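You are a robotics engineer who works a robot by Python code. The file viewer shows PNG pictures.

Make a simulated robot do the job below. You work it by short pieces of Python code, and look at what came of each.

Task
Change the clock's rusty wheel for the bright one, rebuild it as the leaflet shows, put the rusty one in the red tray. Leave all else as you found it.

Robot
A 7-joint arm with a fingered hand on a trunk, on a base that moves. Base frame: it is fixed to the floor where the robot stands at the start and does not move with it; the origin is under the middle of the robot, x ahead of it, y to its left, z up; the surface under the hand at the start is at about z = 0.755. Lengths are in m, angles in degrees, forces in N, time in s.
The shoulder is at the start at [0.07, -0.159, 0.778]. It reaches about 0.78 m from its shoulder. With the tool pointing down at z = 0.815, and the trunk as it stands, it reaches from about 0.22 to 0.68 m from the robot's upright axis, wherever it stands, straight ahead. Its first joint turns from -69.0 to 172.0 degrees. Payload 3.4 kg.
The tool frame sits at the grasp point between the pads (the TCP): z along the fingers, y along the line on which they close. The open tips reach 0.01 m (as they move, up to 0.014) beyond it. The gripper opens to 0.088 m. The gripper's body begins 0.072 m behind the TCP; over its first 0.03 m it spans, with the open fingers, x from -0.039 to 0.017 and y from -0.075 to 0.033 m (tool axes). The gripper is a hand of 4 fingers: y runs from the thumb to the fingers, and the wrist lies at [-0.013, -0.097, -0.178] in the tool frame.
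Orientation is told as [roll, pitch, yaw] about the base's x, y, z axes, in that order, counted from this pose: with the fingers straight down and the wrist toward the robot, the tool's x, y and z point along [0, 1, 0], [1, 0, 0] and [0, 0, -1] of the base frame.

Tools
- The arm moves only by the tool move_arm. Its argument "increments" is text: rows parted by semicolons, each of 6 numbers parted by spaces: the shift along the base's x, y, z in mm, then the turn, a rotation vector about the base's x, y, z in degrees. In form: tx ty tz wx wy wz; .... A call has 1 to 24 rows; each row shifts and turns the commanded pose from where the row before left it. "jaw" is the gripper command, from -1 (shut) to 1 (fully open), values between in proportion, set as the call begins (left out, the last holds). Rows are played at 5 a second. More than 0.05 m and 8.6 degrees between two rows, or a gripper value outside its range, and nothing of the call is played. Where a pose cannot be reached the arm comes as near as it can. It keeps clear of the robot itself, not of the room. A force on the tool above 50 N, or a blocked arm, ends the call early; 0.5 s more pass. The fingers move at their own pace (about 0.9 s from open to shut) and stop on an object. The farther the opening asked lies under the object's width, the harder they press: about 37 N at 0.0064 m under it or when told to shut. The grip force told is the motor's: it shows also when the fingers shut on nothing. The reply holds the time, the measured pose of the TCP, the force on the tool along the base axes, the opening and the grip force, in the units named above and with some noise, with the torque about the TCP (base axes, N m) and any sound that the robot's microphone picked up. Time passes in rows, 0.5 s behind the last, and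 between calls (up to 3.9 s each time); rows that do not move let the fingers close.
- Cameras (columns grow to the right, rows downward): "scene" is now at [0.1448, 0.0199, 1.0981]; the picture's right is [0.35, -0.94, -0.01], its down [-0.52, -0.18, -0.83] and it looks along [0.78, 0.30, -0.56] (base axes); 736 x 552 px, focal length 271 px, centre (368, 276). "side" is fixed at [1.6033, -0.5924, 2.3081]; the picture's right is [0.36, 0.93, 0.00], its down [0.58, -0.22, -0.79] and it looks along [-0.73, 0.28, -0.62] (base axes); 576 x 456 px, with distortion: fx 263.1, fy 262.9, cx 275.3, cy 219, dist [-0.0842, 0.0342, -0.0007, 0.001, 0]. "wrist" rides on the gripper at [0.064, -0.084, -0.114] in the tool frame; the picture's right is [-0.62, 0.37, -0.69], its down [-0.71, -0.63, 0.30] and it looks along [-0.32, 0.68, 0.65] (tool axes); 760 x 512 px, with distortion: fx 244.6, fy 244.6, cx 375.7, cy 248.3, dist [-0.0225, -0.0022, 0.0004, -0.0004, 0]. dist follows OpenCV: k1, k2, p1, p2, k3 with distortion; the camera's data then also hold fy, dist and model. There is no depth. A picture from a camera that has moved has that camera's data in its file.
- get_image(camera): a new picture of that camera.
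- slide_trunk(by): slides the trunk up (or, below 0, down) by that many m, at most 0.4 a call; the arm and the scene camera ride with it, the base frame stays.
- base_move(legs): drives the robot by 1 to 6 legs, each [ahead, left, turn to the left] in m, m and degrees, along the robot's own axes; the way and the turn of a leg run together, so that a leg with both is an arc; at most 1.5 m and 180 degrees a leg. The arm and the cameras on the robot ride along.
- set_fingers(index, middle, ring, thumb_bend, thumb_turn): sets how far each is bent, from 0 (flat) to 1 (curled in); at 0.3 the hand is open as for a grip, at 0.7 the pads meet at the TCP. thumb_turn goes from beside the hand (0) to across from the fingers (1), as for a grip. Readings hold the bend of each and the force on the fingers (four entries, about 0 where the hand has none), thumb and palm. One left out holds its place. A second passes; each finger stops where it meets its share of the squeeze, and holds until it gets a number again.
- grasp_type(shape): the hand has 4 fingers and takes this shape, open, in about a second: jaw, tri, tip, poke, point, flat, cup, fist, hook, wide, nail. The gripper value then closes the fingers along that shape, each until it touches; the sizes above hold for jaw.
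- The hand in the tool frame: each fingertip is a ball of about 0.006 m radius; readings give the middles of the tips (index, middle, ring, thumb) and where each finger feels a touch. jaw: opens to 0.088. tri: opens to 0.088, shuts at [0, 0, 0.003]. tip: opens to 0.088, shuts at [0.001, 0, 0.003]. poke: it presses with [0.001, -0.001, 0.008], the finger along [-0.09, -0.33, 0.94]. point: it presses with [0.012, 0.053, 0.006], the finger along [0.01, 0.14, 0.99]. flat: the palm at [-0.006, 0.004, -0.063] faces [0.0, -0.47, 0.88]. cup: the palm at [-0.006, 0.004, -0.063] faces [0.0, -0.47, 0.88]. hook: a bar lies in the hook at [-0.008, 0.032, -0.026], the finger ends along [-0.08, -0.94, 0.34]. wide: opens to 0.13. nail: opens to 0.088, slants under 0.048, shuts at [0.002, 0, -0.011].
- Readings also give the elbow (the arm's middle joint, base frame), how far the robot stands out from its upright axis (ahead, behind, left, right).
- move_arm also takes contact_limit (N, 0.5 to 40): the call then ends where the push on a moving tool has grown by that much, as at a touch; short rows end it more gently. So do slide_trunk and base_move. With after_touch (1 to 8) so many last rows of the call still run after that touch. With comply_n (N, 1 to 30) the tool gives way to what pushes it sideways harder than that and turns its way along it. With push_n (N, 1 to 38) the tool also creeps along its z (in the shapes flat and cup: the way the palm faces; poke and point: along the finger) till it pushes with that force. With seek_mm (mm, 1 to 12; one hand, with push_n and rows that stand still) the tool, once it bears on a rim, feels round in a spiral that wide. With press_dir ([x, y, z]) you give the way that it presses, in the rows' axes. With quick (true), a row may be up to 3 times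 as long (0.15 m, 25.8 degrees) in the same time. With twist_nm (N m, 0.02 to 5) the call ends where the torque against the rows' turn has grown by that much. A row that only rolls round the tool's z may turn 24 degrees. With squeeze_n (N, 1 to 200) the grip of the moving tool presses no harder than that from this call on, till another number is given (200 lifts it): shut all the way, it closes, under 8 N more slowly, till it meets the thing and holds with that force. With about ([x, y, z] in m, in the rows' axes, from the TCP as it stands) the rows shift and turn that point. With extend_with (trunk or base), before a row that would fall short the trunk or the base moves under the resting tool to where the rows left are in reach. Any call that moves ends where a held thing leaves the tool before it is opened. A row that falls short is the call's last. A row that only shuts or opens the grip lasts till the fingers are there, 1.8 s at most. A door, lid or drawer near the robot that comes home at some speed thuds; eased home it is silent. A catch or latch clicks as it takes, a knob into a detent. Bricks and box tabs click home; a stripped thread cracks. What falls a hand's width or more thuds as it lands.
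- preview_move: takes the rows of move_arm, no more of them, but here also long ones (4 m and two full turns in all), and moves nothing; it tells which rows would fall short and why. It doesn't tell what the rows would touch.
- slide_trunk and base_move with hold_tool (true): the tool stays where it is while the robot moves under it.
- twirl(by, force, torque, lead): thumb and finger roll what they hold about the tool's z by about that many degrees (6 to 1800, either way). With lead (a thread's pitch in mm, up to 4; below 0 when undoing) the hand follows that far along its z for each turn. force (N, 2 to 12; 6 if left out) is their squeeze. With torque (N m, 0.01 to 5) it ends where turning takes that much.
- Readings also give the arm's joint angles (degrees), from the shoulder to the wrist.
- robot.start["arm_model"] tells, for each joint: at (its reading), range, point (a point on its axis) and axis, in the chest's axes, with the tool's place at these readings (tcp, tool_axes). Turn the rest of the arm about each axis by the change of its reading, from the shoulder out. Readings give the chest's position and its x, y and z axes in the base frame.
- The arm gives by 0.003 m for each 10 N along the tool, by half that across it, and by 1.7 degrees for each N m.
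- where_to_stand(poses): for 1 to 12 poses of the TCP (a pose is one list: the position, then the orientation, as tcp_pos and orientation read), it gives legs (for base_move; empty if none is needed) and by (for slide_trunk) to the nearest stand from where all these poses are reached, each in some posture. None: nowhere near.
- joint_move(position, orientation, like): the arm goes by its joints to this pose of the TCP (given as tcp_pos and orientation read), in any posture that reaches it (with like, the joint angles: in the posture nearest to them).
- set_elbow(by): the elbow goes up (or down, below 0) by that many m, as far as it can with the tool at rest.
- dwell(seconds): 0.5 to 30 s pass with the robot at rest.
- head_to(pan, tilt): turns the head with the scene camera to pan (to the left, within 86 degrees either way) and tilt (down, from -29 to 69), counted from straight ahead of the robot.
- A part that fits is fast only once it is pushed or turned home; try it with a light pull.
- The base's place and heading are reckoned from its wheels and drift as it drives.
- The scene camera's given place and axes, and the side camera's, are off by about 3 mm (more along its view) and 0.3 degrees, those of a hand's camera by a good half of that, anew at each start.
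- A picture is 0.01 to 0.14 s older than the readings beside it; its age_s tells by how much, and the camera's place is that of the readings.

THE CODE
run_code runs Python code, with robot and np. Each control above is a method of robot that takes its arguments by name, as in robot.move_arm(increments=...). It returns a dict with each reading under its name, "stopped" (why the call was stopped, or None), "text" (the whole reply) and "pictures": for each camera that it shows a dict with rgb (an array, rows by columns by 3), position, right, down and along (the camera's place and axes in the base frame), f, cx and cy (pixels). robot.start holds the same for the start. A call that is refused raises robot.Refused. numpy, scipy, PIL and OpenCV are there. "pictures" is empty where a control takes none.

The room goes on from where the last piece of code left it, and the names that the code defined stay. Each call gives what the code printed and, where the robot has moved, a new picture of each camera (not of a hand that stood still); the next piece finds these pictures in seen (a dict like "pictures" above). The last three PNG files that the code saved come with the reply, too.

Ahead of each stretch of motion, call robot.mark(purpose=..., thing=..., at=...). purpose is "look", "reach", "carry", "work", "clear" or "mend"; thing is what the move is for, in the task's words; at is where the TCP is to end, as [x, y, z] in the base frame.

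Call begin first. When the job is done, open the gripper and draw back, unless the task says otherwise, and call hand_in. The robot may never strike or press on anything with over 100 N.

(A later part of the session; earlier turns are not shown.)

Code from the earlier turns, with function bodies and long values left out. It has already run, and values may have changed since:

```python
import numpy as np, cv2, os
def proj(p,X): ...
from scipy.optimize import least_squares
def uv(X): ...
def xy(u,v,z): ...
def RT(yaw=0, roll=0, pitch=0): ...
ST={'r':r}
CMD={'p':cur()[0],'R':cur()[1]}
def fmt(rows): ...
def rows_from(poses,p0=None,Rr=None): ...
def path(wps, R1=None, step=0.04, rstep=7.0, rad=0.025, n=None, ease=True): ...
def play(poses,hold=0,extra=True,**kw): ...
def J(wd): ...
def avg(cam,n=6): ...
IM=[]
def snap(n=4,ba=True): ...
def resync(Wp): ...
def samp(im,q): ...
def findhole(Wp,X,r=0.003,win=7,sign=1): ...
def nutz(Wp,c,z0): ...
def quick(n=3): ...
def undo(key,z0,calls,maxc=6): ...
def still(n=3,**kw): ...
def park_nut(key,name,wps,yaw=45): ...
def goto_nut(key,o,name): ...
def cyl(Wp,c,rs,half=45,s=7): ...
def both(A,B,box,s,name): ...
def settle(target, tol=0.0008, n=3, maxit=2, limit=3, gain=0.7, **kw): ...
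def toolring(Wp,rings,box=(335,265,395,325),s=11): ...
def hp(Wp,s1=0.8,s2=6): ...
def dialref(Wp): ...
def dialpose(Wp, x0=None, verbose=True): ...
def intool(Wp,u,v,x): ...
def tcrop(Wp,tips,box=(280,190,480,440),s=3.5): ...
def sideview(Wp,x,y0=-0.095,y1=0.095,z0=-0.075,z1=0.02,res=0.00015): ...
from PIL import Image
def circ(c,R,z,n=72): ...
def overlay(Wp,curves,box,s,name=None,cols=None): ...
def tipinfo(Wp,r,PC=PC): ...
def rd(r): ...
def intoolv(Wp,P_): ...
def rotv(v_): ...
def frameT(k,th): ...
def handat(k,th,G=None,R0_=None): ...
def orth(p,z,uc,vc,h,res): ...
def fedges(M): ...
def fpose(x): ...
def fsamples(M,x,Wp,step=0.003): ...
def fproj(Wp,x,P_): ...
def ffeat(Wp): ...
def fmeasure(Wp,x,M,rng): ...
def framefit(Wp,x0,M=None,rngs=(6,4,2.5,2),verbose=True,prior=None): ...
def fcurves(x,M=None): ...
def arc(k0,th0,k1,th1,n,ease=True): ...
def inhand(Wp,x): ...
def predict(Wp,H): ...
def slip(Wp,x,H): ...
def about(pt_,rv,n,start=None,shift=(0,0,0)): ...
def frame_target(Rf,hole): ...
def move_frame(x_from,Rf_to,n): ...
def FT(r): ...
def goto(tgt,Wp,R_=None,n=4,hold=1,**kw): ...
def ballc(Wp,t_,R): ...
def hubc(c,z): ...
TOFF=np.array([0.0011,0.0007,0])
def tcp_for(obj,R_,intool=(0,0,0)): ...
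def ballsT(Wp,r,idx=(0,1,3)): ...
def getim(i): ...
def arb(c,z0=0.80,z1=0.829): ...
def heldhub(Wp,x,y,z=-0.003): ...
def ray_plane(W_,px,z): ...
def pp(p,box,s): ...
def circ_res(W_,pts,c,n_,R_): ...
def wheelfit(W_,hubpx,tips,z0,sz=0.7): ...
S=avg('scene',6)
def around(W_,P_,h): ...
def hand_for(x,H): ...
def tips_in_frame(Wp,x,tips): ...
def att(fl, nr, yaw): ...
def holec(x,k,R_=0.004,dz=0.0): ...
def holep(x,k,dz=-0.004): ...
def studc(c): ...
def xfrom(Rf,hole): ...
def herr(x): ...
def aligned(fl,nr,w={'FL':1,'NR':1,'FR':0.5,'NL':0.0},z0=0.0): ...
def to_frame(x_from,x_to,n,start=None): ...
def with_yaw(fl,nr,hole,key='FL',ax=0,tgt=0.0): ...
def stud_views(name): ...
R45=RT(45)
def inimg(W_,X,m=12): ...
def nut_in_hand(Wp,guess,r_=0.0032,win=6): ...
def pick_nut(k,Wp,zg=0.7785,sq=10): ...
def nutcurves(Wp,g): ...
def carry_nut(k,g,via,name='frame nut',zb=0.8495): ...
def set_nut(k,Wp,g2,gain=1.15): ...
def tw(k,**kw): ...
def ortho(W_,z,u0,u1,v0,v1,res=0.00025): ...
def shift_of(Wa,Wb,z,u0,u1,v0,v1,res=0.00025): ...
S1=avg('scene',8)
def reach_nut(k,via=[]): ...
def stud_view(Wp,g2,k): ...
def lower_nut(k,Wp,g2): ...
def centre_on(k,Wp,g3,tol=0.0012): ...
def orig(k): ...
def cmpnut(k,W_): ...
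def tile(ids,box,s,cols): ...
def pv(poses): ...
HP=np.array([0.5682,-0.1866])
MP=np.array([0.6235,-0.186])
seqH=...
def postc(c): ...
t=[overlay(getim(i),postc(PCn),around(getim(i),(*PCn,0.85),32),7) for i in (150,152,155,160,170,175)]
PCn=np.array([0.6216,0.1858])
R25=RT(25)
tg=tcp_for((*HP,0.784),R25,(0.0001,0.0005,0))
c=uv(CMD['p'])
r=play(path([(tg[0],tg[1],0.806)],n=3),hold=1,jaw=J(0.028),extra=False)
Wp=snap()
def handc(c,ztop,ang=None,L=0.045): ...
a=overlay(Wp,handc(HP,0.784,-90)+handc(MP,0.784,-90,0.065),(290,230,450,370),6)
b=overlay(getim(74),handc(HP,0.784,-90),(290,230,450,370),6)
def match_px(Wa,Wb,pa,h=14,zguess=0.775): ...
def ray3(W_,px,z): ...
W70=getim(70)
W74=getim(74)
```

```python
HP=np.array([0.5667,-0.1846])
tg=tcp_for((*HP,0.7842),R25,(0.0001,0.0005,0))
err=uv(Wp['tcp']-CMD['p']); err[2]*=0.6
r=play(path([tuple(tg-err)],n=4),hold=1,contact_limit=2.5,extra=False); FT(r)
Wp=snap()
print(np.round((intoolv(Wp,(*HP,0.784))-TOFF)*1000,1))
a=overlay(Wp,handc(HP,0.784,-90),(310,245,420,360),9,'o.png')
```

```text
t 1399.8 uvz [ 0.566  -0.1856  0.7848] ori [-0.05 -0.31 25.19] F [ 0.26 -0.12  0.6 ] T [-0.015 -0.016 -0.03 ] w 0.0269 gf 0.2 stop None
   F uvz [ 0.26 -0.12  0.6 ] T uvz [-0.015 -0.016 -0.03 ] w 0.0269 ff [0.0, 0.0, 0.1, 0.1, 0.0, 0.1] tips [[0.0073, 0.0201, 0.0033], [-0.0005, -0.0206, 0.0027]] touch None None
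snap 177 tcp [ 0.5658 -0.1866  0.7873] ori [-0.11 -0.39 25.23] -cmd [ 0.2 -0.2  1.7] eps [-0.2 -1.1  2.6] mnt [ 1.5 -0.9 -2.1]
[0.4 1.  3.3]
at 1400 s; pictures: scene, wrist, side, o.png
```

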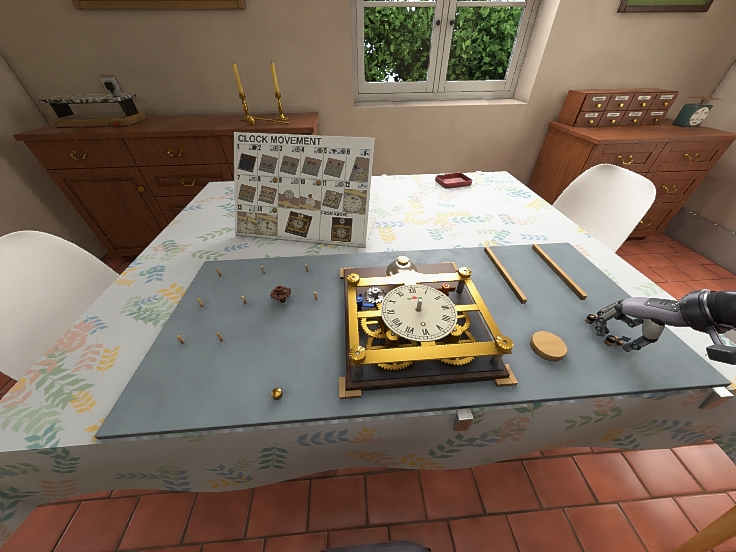

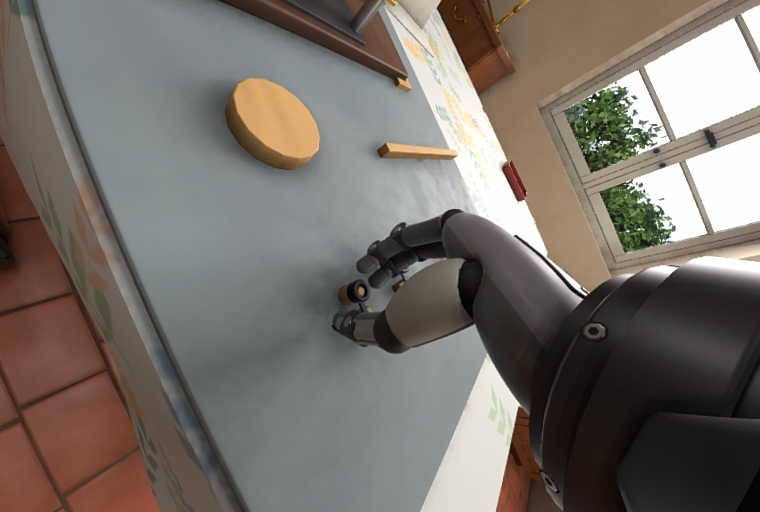

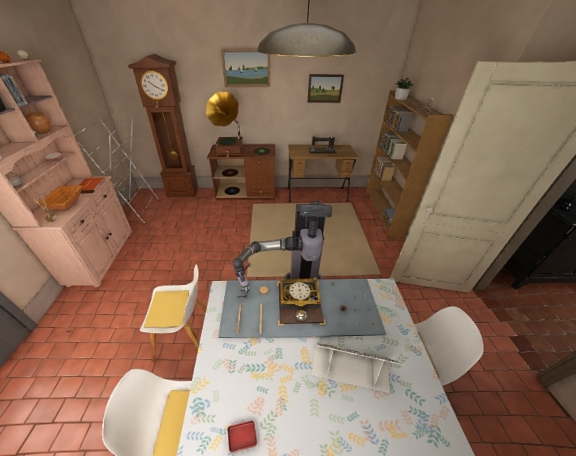

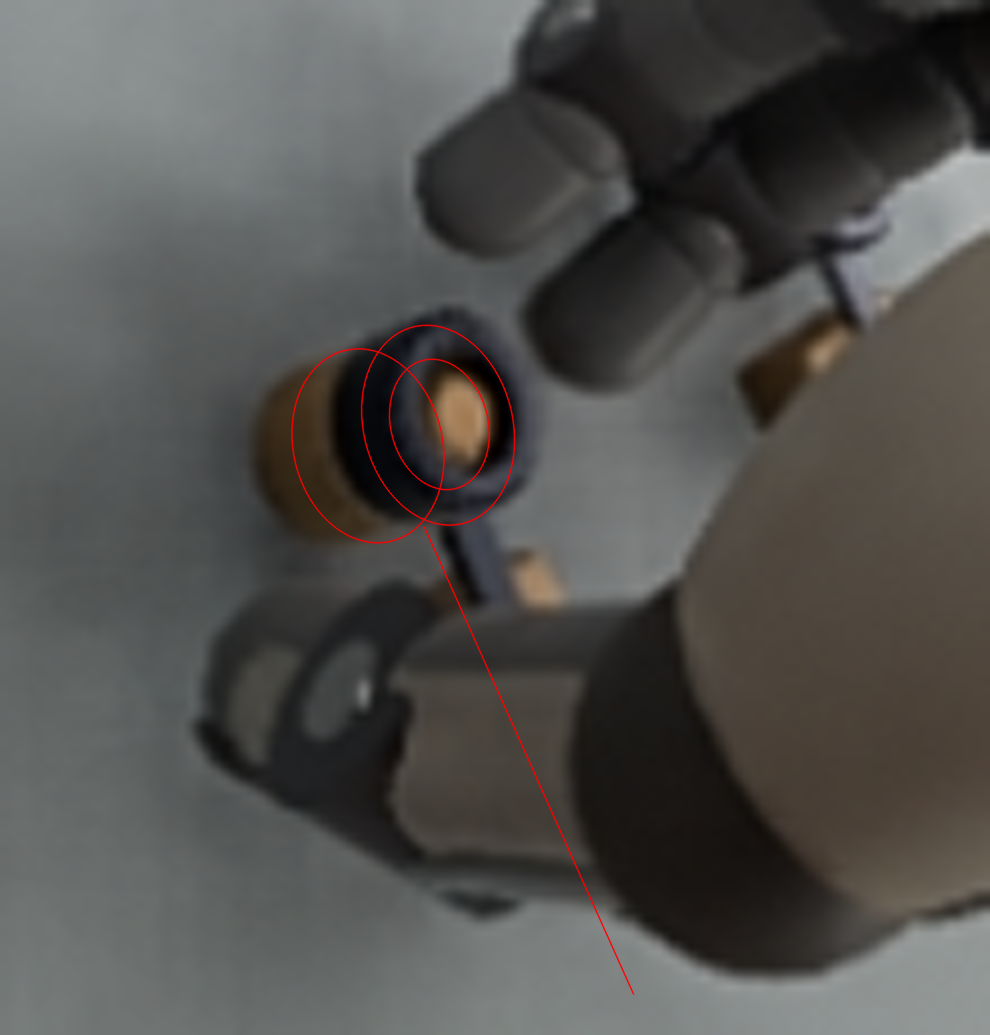

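```python
r=still(1,jaw=-1,squeeze_n=5,extra=False); FT(r)
Wg=avg('wrist',3)
assert 0.006<r['grip_width']<0.02
tgP=tcp_for((*PCn,0.8825),R25,(0.0003,0.0008,0))
robot.mark(purpose='carry',thing='hour hand',at=xy(tgP[0],tgP[1],0.848).tolist())
c=uv(CMD['p'])
P=path([(c[0],c[1],0.89),(tgP[0],tgP[1],0.895),tuple(tgP)],R25,rad=0.04)
r=play(P,hold=1,extra=False); FT(r)
Wp=snap()
def heldhand(Wp,x,y,z,ang=None,L=0.045):
    a=np.linspace(0,2*np.pi,60); out=[]
    for R_,dz in ((0.0072,0),(0.0047,0),(0.0072,0.008)):
        out.append(np.array([Wp['tcp']+Wp['Rt']@(np.array([x+R_*np.cos(t),y+R_*np.sin(t),z+dz])+TOFF) for t in a]))
    return out
a=overlay(Wp,heldhand(Wp,0.0003,0.0008,0.0005)+postc(PCn),(305,245,405,355),9)
b=cv2.resize(Wg['rgb'][245:355,305:405].astype(np.uint8),None,fx=9,fy=9,interpolation=cv2.INTER_CUBIC)
Image.fromarray(np.hstack([a,b])).save('o.png')
```

```text
t 1401.2 uvz [ 0.5664 -0.1854  0.7846] ori [-0.04 -0.33 25.19] F [ 1.17 -0.    0.  ] T [0.025 0.02  0.   ] w 0.0067 gf 3.2 stop None
   > mean force: [0.54, -0.07, 0.11]
   > touch: [[0.0042, 0.0065, 0.0034], [-0.0042, 0.006, 0.0035], -, [0.001, -0.0051, 0.0016]]
   F uvz [0.53 0.12 0.11] T uvz [0.025 0.02  0.   ] w 0.0067 ff [2.8, 2.7, 0.0, 0.0, 3.0, 0.1] tips [[0.0081, 0.0099, 0.0048], [-0.0009, -0.0106, 0.0024]] touch [[0.0042, 0.0065, 0.0034], [-0.0042, 0.006, 0.0035], None, [0.001, -0.0051, 0.0016]] None
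t 1405.0 uvz [0.6195 0.1834 0.8824] ori [-0.2   0.04 25.17] F [-0.11 -0.57  0.2 ] T [ 0.02  -0.025  0.02 ] w 0.0045 gf 3.3 stop None
   > touch: [[0.0045, 0.0069, 0.0036], [-0.0039, 0.006, 0.0036], -, [0.0013, -0.0064, 0.0029]]
   F uvz [-0.11 -0.57  0.2 ] T uvz [ 0.02  -0.025  0.02 ] w 0.0045 ff [2.8, 3.0, 0.0, 0.0, 3.6, 0.1] tips [[0.0079, 0.0094, 0.0044], [-0.0003, -0.01, 0.0033]] touch [[0.0045, 0.0069, 0.0036], [-0.0039, 0.006, 0.0036], None, [0.0013, -0.0064, 0.0029]] None
snap 178 tcp [0.6199 0.1832 0.8818] ori [-0.14  0.09 25.07] -cmd [-1.  -0.7 -0.7] eps [ 0.4 -0.2 -0.6] mnt [ 1.5 -0.9 -2.1]
at 1405 s; pictures: scene, wrist, side, o.png
```

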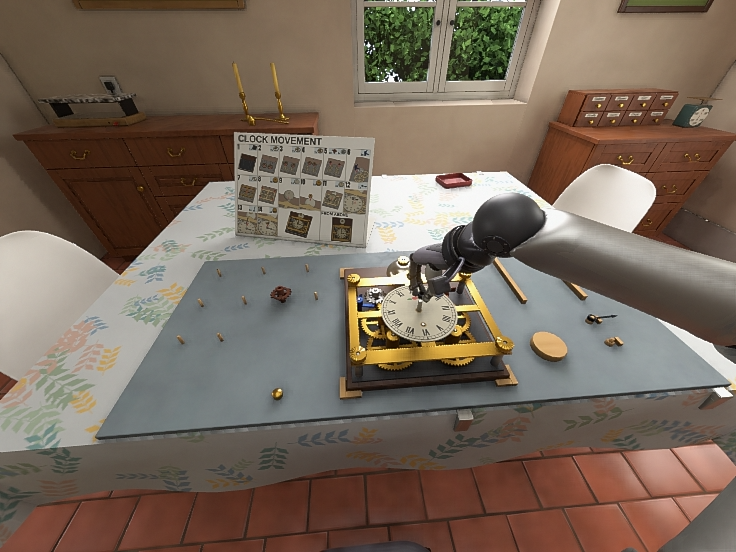

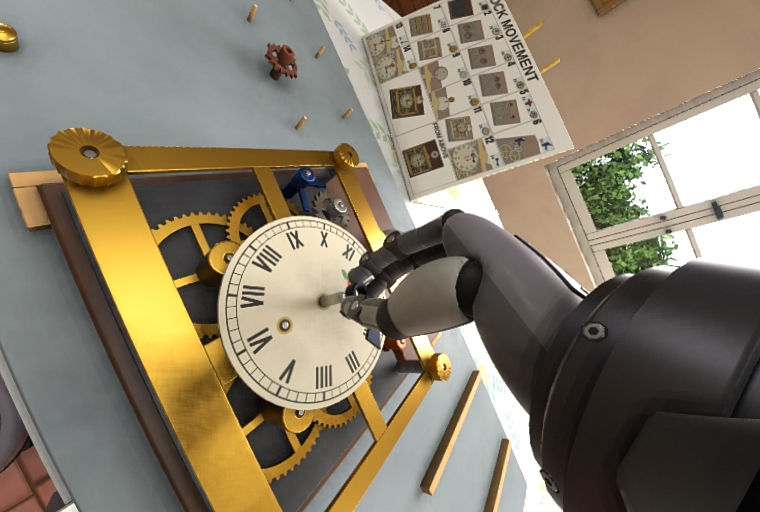

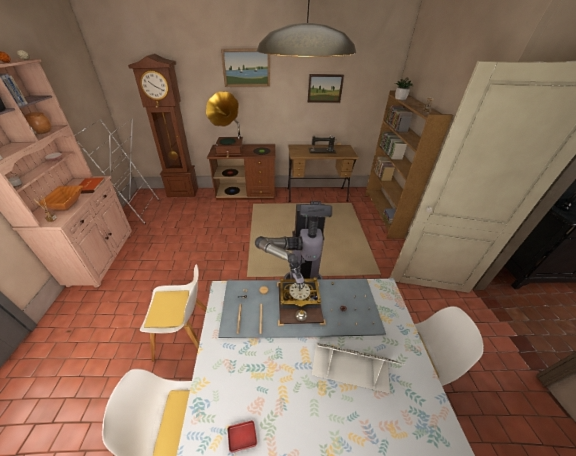

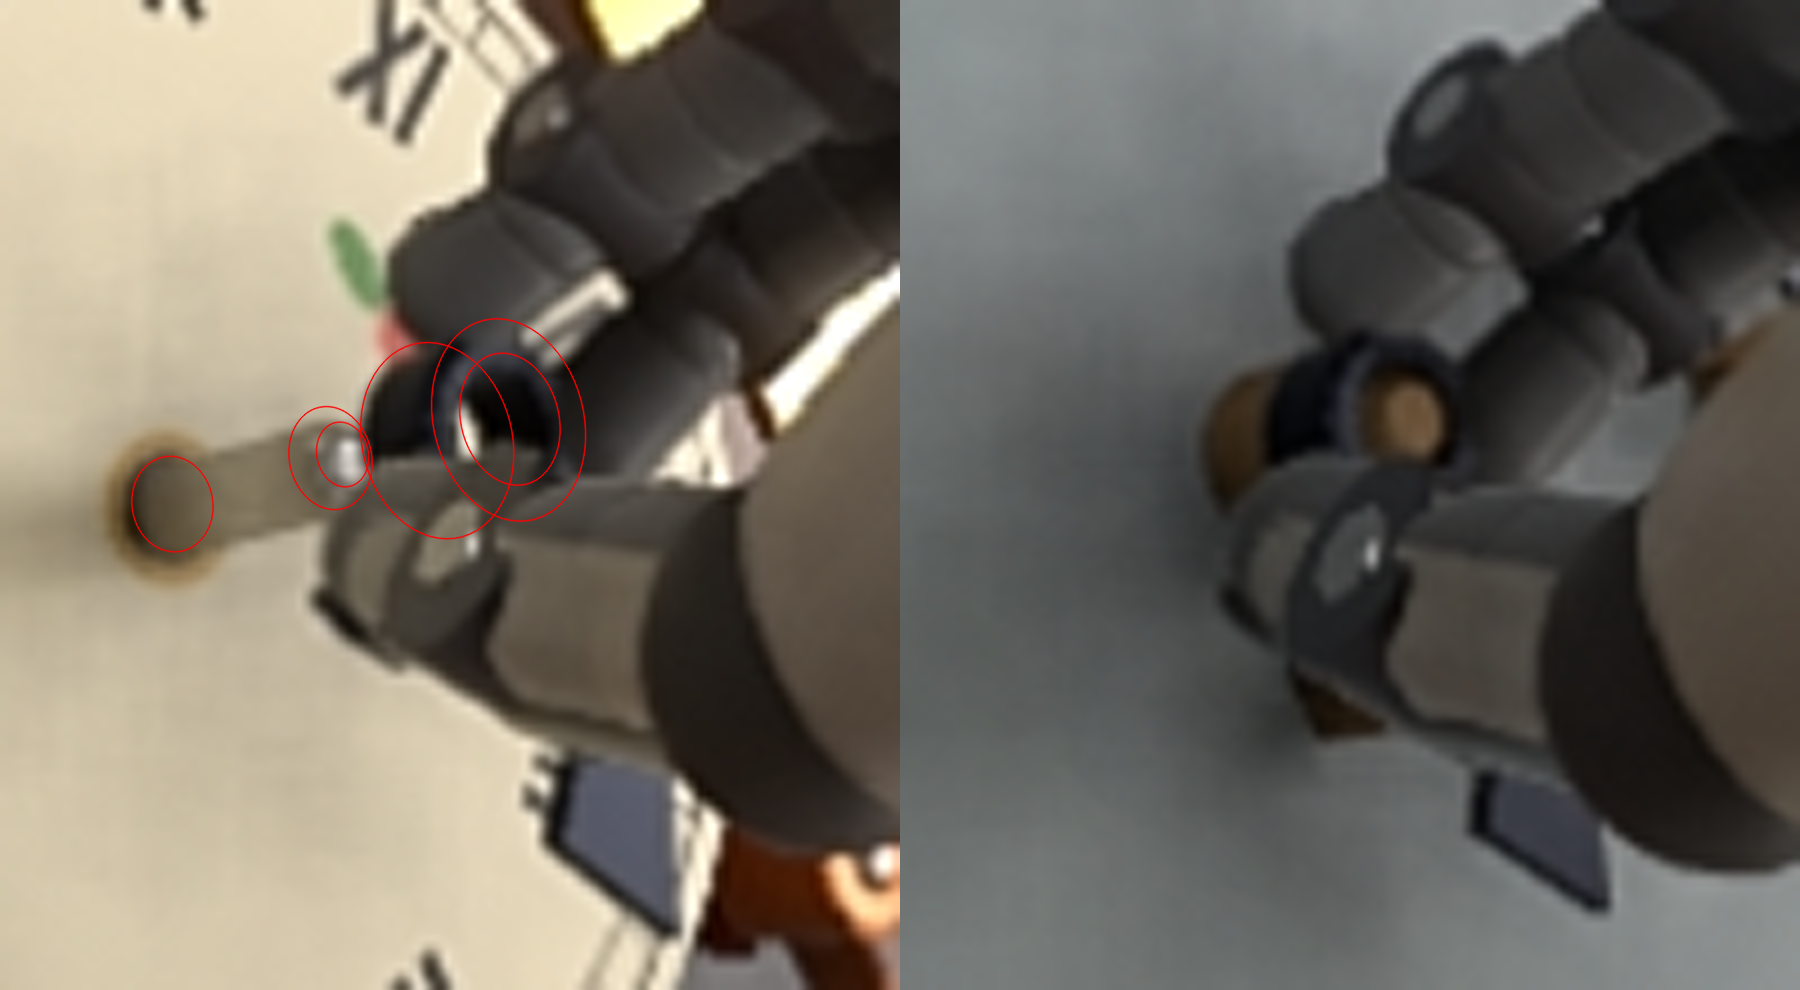

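```python
tipA=uv(ray3(getim(64),pp((238,492),(290,230),4),0.8400)); tipB=uv(ray3(getim(43),pp((175,511),(290,230),4),0.8400))
hubA=uv(ray3(getim(64),pp((163,290),(290,230),4),0.8453))
print(tipA,tipB,hubA,np.linalg.norm((tipA-hubA)[:2]),np.degrees(np.arctan2(*(tipA-hubA)[1::-1])))
zt=uv(Wp['tcp'])[2]
hub=uv(ray3(Wp,pp((503,420),(305,245),9),zt-0.0007)); print('hub',hub,'off post',np.round((hub[:2]-PCn)*1000,1))
print('post seen',uv(ray3(Wp,pp((343,456),(305,245),9),0.861)))
for dz in (0.004,0.0053,0.007,0.009,0.011):
    t_=uv(ray3(Wp,pp((677,937),(305,245),9),hub[2]-dz)); d=t_-hub; print(dz,np.round(np.linalg.norm(d[:2]),4),np.round(np.degrees(np.arctan2(d[1],d[0])),1))
print(dialpose(Wp,np.array([-0.001,0.002,0,0,0,1.1])))
```

```text
[0.6205 0.1446 0.84  ] [0.6216 0.1449 0.84  ] [0.6202 0.1847 0.8453] 0.04011226950642748 -89.597082900712
hub [0.6201 0.1852 0.8811] off post [-1.5 -0.6]
post seen [0.6216 0.1856 0.861 ]
0.004 0.0394 -92.0
0.0053 0.04 -90.4
0.007 0.0409 -88.3
0.009 0.042 -86.0
0.011 0.0432 -83.9
dial shift mm [ 0.23  1.82 -0.76] rot [0.14 0.08 1.28] res 0.29 | in tool mm [ 1.56  2.71 45.29]
[ 0.0002  0.0018 -0.0008  0.1383  0.0848  1.2849]
at 1405 s; pictures: none, as the robot has not moved
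```

```python
gH=Wp['Rt'].T@(xy(*hub)-Wp['tcp']); print(np.round((gH-TOFF)*1000,1))
def down_post(Wp,gH,Rn,z_end,lim=2.0,z_mid=0.8725):
    w=uv(Wp['tcp']+Wp['Rt']@gH); e=PCn-w[:2]; c=uv(CMD['p']); dz=uv(Wp['tcp'])[2]-c[2]
    r=play(path([(c[0]+e[0]*0.85,c[1]+e[1]*0.85,z_mid-dz)],Rn,n=2),hold=1,extra=False)
    W2=snap(); w=uv(W2['tcp']+W2['Rt']@gH); e=PCn-w[:2]; print('off post',np.round(-e*1000,1))
    c=uv(CMD['p']); dz=uv(W2['tcp'])[2]-c[2]; q=c[:2]+e*0.7
    zs=np.r_[z_mid-0.001,z_mid-0.003,z_mid-0.0055,np.linspace(z_mid-0.009,z_end,5)]
    r=play([(xy(q[0],q[1],z-dz),Rn) for z in zs],hold=1,contact_limit=lim,extra=False); FT(r)
    W2=snap(); w=uv(W2['tcp']+W2['Rt']@gH); print('hub top',np.round(w,4))
    return W2,r
Wp,r=down_post(Wp,gH,RT(26.3),0.8482)
overlay(Wp,handc(PCn,0.8453,-88.7,0.04)+postc(PCn)[:1],(305,245,405,355),9,'o.png')
```

```text
[0.6 0.4 0.7]
t 1406.1 uvz [0.6215 0.1823 0.8725] ori [-0.05  0.07 26.33] F [-0.57  0.11  0.1 ] T [-0.003  0.009 -0.02 ] w 0.0045 gf 3.6 stop None
   > touch: [[0.004, 0.0068, 0.0039], [-0.0044, 0.006, 0.0037], -, [0.0011, -0.0059, 0.0027]]
snap 179 tcp [0.6218 0.1831 0.8724] ori [-0.07  0.1  26.34] -cmd [-0.3 -1.3 -0.8] eps [ 0.3  0.8 -0.1] mnt [ 1.4 -0.9 -2. ]
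off post [ 0.4 -0.7]
t 1407.5 uvz [0.6216 0.1834 0.8687] ori [-0.08  0.06 26.3 ] F [-1.9  -0.05  0.2 ] T [0.003 0.022 0.02 ] w 0.0046 gf 3.9 stop stopped in row 5: the force on the tool changed by as much as was asked; the commanded pose now lies on the row's line, as far along as the tool got
   > touch: [[0.0037, 0.0066, 0.0041], [-0.004, 0.0055, 0.0031], -, [0.0005, -0.0065, 0.0034]]
   > stopped in row 5: the force on the tool changed by as much as was asked; the commanded pose now lies on the row's line, as far along as the tool got
   F uvz [-1.9  -0.05  0.2 ] T uvz [0.003 0.022 0.02 ] w 0.0046 ff [3.0, 2.6, 0.0, 0.0, 4.5, 0.0] tips [[0.0079, 0.0094, 0.0044], [0.0006, -0.0108, 0.0029]] touch [[0.0037, 0.0066, 0.0041], [-0.004, 0.0055, 0.0031], None, [0.0005, -0.0065, 0.0034]] stopped in row 5: the force on the tool changed by as much as was asked; the commanded pose now lies on the row's line, as far along as the tool got
snap 180 tcp [0.6218 0.1841 0.8676] ori [-0.07  0.14 26.32] -cmd [ 0.2  0.7 -1.2] eps [ 0.2  0.7 -1.2] mnt [ 1.4 -0.9 -2. ]
hub top [0.622  0.1862 0.8669]
at 1408 s; pictures: scene, wrist, side, o.png
```

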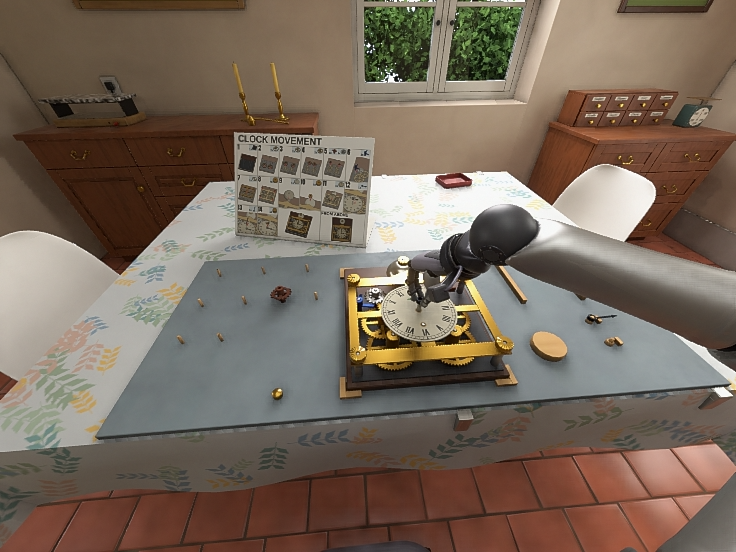

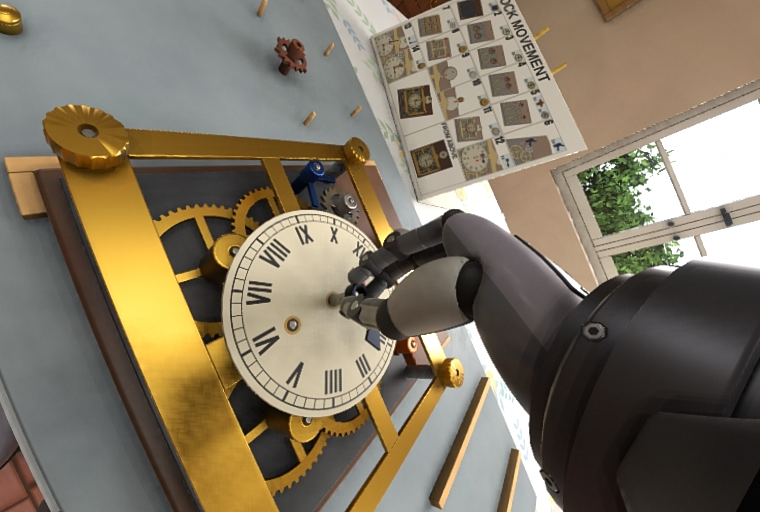

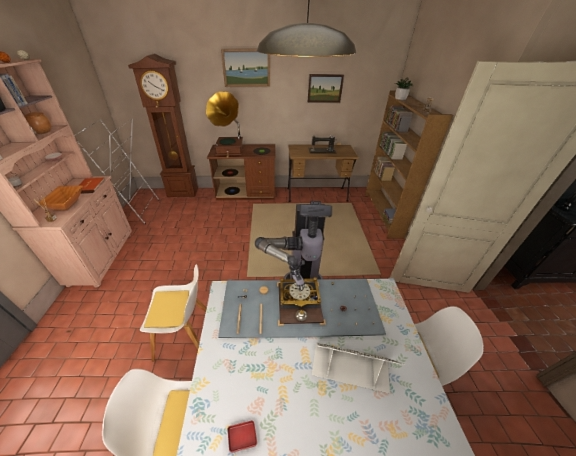

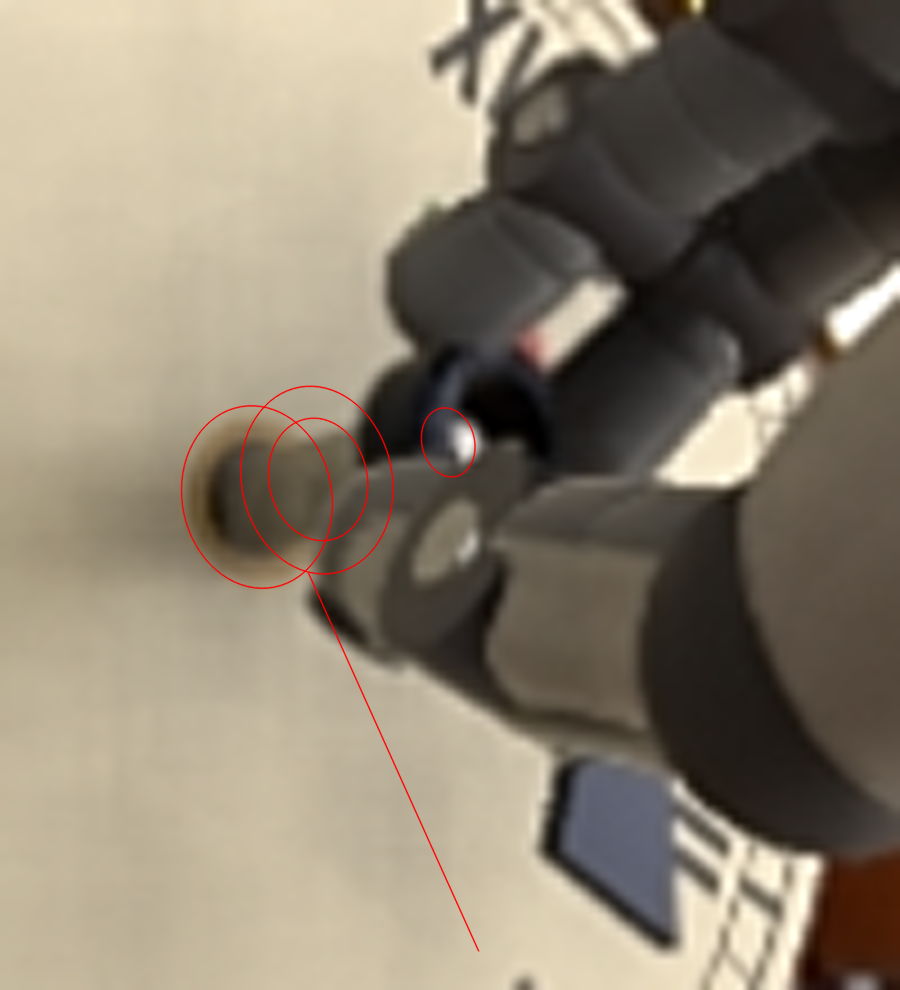

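```python
c=uv(CMD['p']); dz=-0.0005
zs=[0.8680,0.8662,0.8640,0.861,0.857,0.853,0.850,0.8484]
r=play([(xy(c[0]-0.0012,c[1],z-dz),CMD['R']) for z in zs],hold=1,contact_limit=3.2,extra=False); FT(r)
Wp=snap(); print('hub top',uv(Wp['tcp']+Wp['Rt']@gH))
overlay(Wp,handc(PCn,0.8453,-88.7,0.04)+postc(PCn)[:1],(305,245,405,355),9,'o.png')
```

```text
t 1409.5 uvz [0.622  0.184  0.8488] ori [ 0.07  0.07 26.3 ] F [-0.09 -0.35 -0.9 ] T [ 0.044 -0.005 -0.02 ] w 0.0048 gf 3.7 stop None
   > touch: [[0.004, 0.0063, 0.0041], [-0.0039, 0.0066, 0.0044], -, [0.0002, -0.0056, 0.0027]]
   F uvz [-0.09 -0.35 -0.9 ] T uvz [ 0.044 -0.005 -0.02 ] w 0.0048 ff [3.3, 3.3, 0.1, 0.0, 3.9, 0.1] tips [[0.0079, 0.0094, 0.0044], [0.0011, -0.01, 0.0031]] touch [[0.004, 0.0063, 0.0041], [-0.0039, 0.0066, 0.0044], None, [0.0002, -0.0056, 0.0027]] None
snap 181 tcp [0.6211 0.1838 0.8499] ori [-0.01  0.11 26.3 ] -cmd [0.7 0.4 1. ] eps [-0.9 -0.2  1.1] mnt [ 1.4 -0.9 -2. ]
hub top [0.6213 0.1858 0.8492]
at 1410 s; pictures: scene, wrist, side, o.png
```

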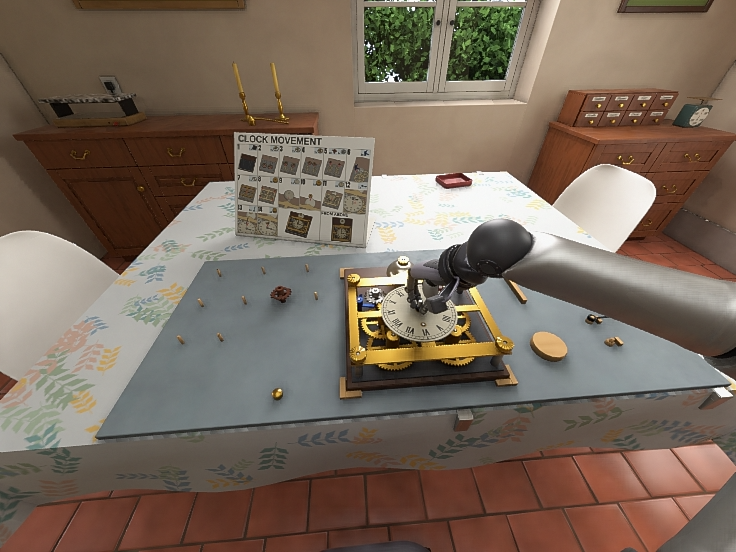

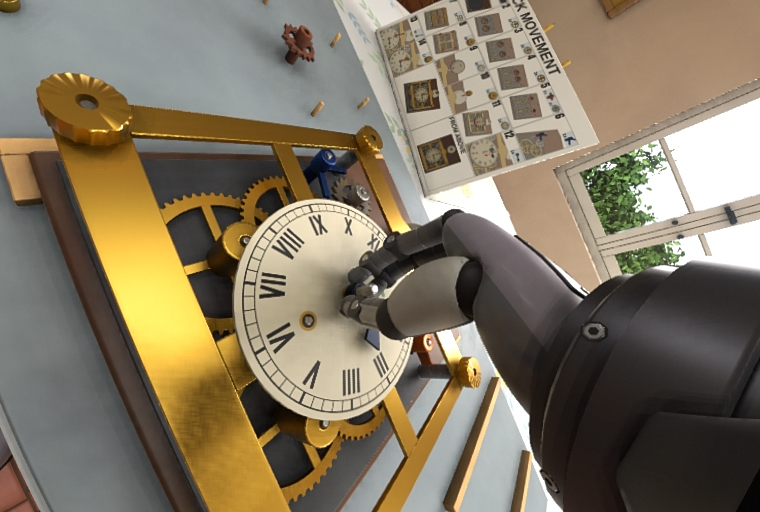

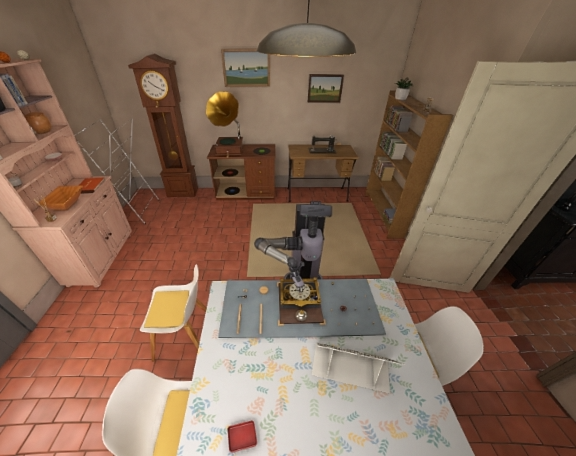

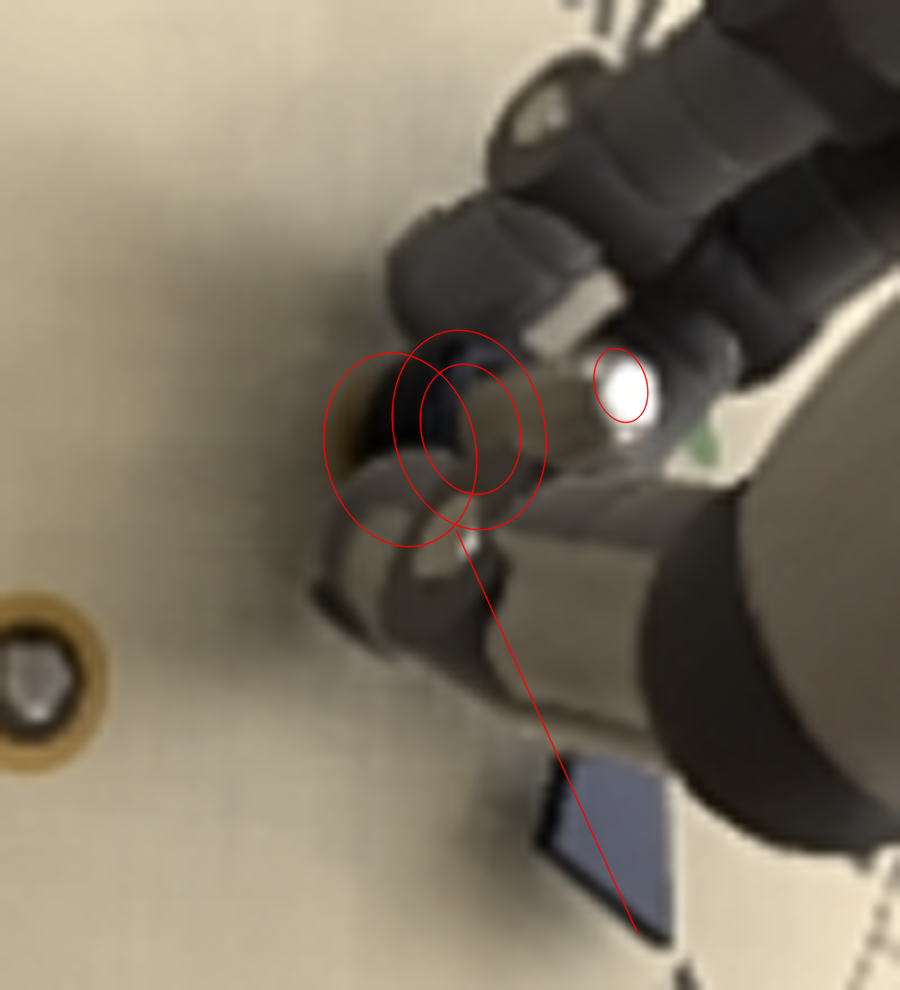

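```python
c=uv(CMD['p'])
r=play([(xy(c[0],c[1],c[2]-d),CMD['R']) for d in (0.0012,0.0024)],hold=1,contact_limit=2.5,extra=False)
robot.mark(purpose='clear',thing='hour hand',at=xy(c[0],c[1],0.888).tolist())
r=still(2,jaw=J(0.028),extra=False)
r=play(path([(c[0],c[1],0.888)],n=4),hold=0,extra=False)
Wp=snap()
overlay(Wp,handc(PCn,0.8453,-88.7,0.04)+postc(PCn)[:1],(270,230,400,390),7,'o.png')
```

```text
t 1410.8 uvz [0.6192 0.1837 0.8468] ori [-0.02 -0.02 26.32] F [ 0.1  -0.28  1.2 ] T [-0.003  0.009  0.01 ] w 0.0053 gf 4.0 stop stopped in row 3: the force on the tool changed by as much as was asked; the commanded pose now lies on the row's line, as far along as the tool got
   > touch: [[0.0041, 0.0074, 0.0052], [-0.0041, 0.0072, 0.0038], -, [0.0012, -0.0065, 0.0027]]
   > stopped in row 3: the force on the tool changed by as much as was asked; the commanded pose now lies on the row's line, as far along as the tool got
t 1412.8 uvz [0.6218 0.1831 0.8465] ori [-0.1   0.04 26.23] F [ 0.15  0.48 -0.1 ] T [-0.031 -0.032 -0.01 ] w 0.0261 gf 0.1 stop None
   > mean force: [-0.09, 0.11, 1.16]
t 1414.2 uvz [0.6218 0.1833 0.8897] ori [-0.07  0.07 26.35] F [-0.32  0.31 -0.3 ] T [-0.032 -0.001  0.01 ] w 0.0285 gf 0.0 stop None
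snap 182 tcp [0.6223 0.1835 0.8886] ori [-0.02  0.09 26.35] -cmd [1.9 0.1 0.6] eps [ 0.5  0.3 -1.2] mnt [ 1.5 -0.9 -2.1]
at 1414 s; pictures: scene, wrist, side, o.png
```

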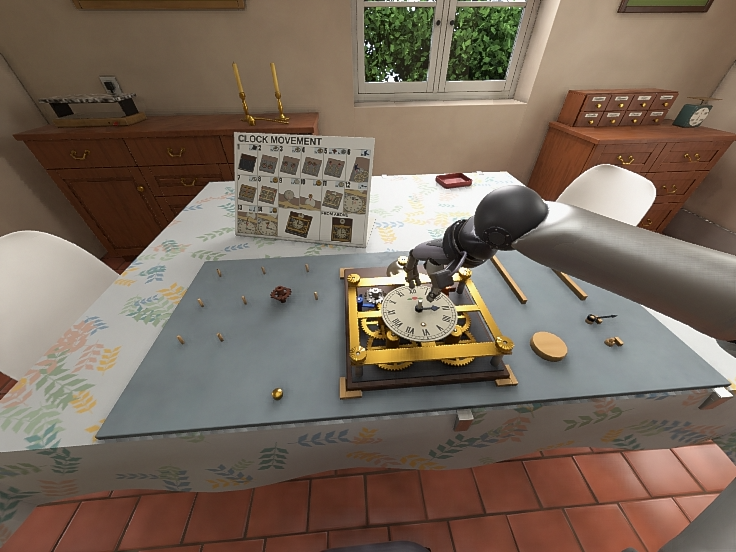

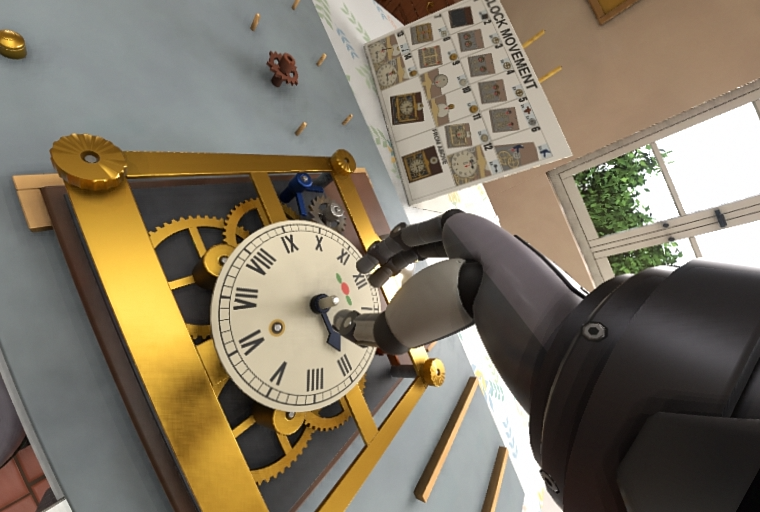

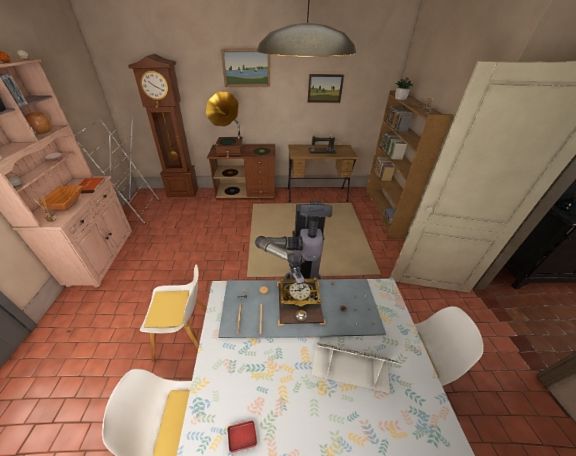

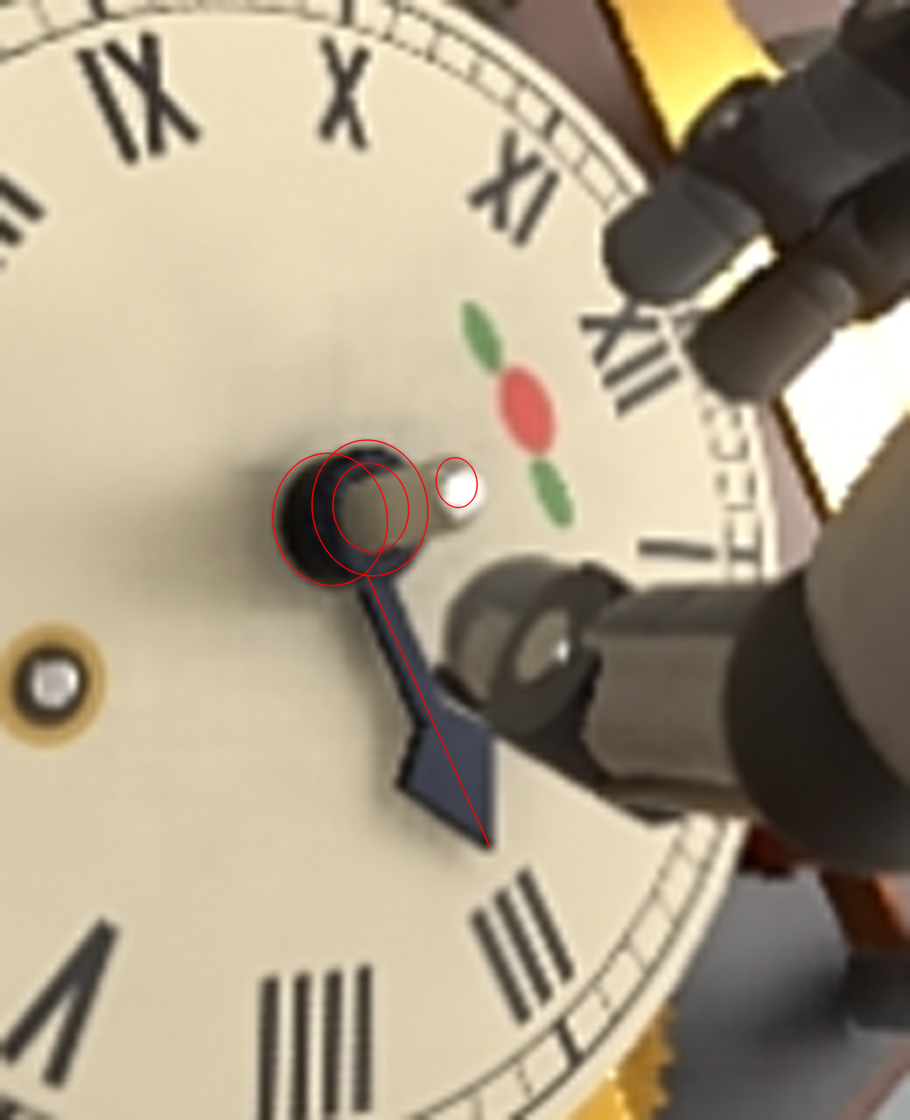

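```python
resync(Wp)
RM=RT(-8); MP=np.array([0.6225,-0.1848])
tg=tcp_for((*MP,0.784),RM,(0.0001,0.0005,0))
robot.mark(purpose='reach',thing='minute hand',at=xy(*tg).tolist())
r=play(path([(tg[0],tg[1],0.885),(tg[0],tg[1],0.803)],RM,rad=0.05),hold=1,extra=False)
Wp=snap(); print('FK',uv(ST['p']))
overlay(Wp,handc(MP,0.784,-90,0.06),(290,230,450,370),7,'o.png')
```

```text
t 1417.9 uvz [ 0.6212 -0.1862  0.8041] ori [-0.08 -0.12 -7.81] F [0.62 0.33 0.5 ] T [0.034 0.023 0.   ] w 0.0285 gf 0.0 stop None
snap 183 tcp [ 0.6221 -0.187   0.8042] ori [-0.14  0.06 -7.59] -cmd [ 0.9 -1.2  1.2] eps [ 0.9 -0.8  0.1] mnt [ 1.4 -0.9 -2.1]
FK [ 0.6212 -0.1862  0.8041]
at 1418 s; pictures: scene, wrist, side, o.png
```

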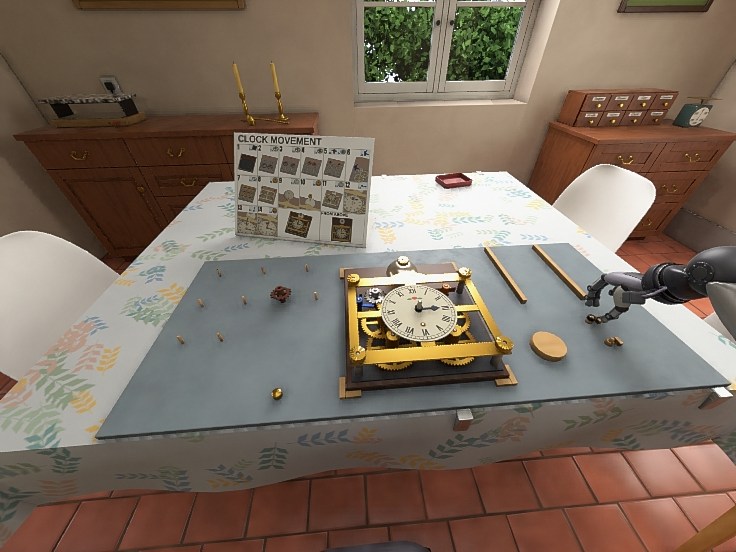

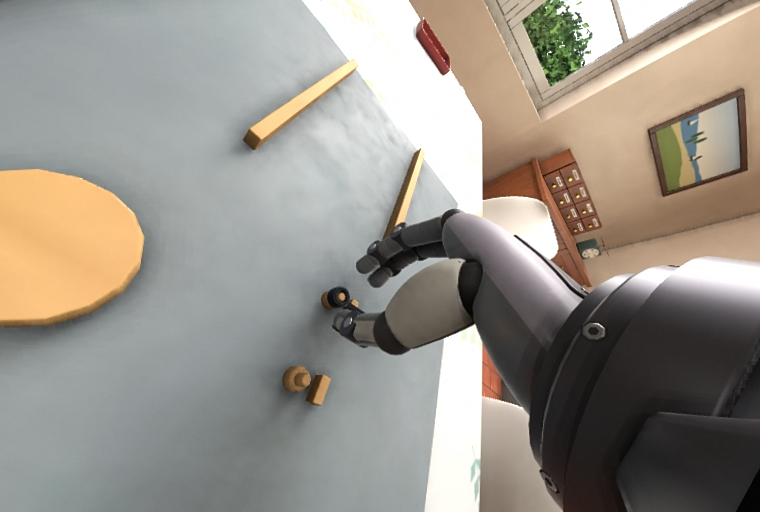

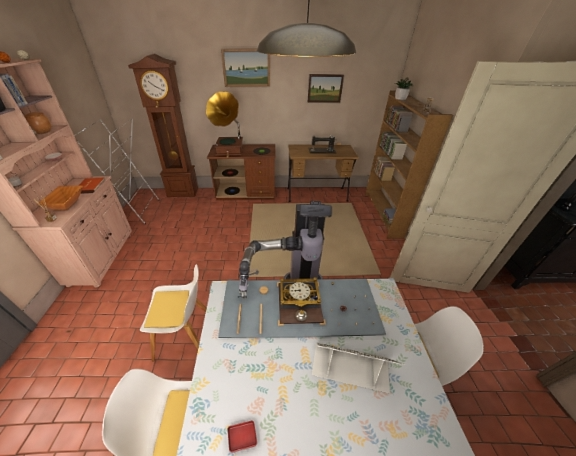

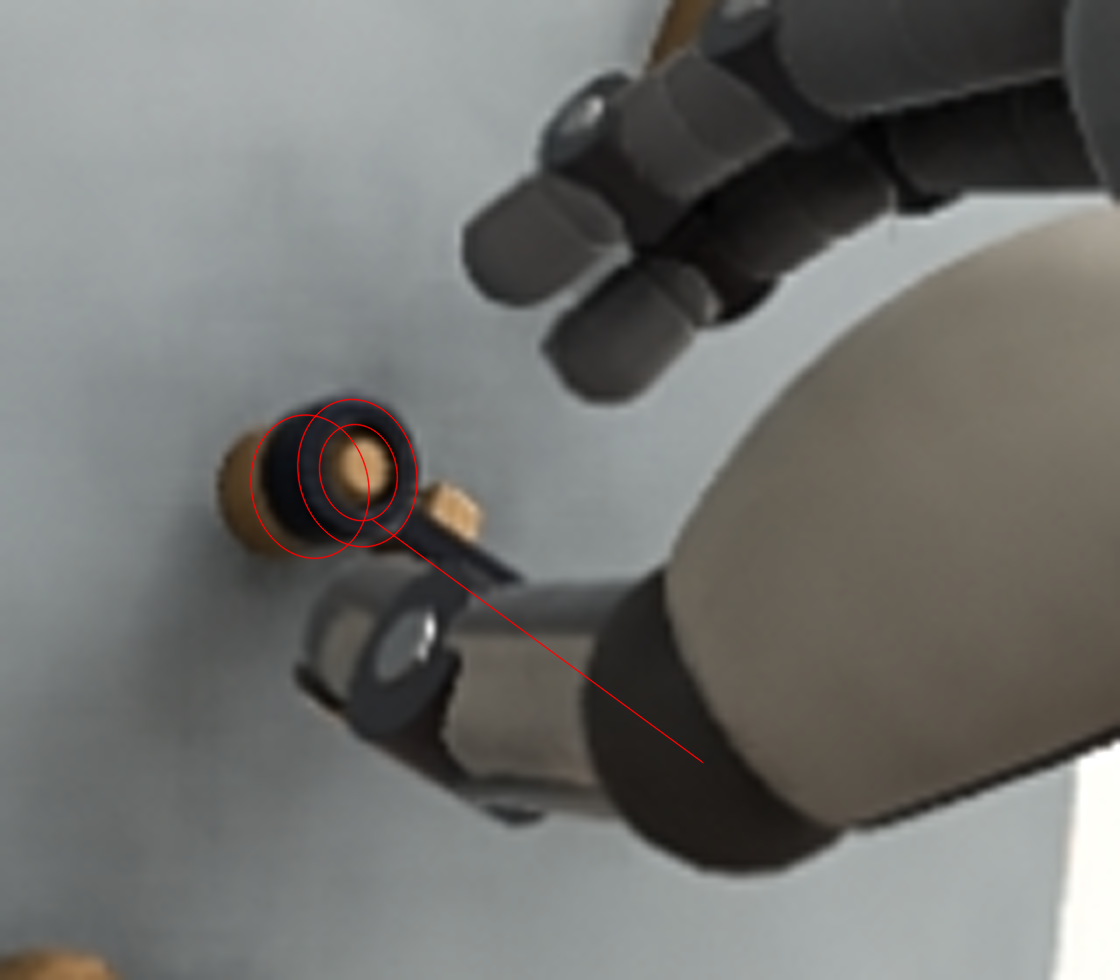

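```python
ims=[]
for i in (63,183,176,170):
    W_=getim(i)
    if not inimg(W_,xy(MP[0],MP[1]-0.03,0.78),0): print(i,'no'); continue
    im=ortho(W_,0.7805,MP[0]-0.025,MP[0]+0.025,MP[1]-0.075,MP[1]+0.015,0.0001).copy()
    for du in (-0.004,0,0.004): im[int((0.025-du)/0.0001),::6]=(255,0,0)
    ims.append(im)
for i,W_ in enumerate(IM):
    if W_['id']>74 and W_['id']<176 and inimg(W_,xy(MP[0],MP[1]-0.06,0.78),5) and inimg(W_,xy(MP[0],MP[1],0.78),5):
        q=np.array(proj(W_,xy(MP[0],MP[1],0.78))).ravel()
        if q[0]<520 and (q[1]>360 or q[1]<200): print(W_['id'],np.round(q),end='; ')
Image.fromarray(np.vstack(ims)).save('o.png')
im=ortho(S1,0.7805,MP[0]-0.025,MP[0]+0.025,MP[1]-0.085,MP[1]+0.015,0.0001).copy()
for du in (-0.004,0,0.004): im[int((0.025-du)/0.0001),::6]=(255,0,0)
im2=ortho(S,0.7805,MP[0]-0.025,MP[0]+0.025,MP[1]-0.085,MP[1]+0.015,0.0001).copy()
for du in (-0.004,0,0.004): im2[int((0.025-du)/0.0001),::6]=(255,0,0)
Image.fromarray(np.vstack([im,im2])).save('o2.png')
```

```text
170 no
76 [483. 474.]; 77 [498. 477.]; 78 [499. 476.]; 79 [496. 475.]; 80 [497. 476.]; 81 [498. 477.]; 96 [508. 433.];
at 1418 s; pictures: o.png, o2.png
```

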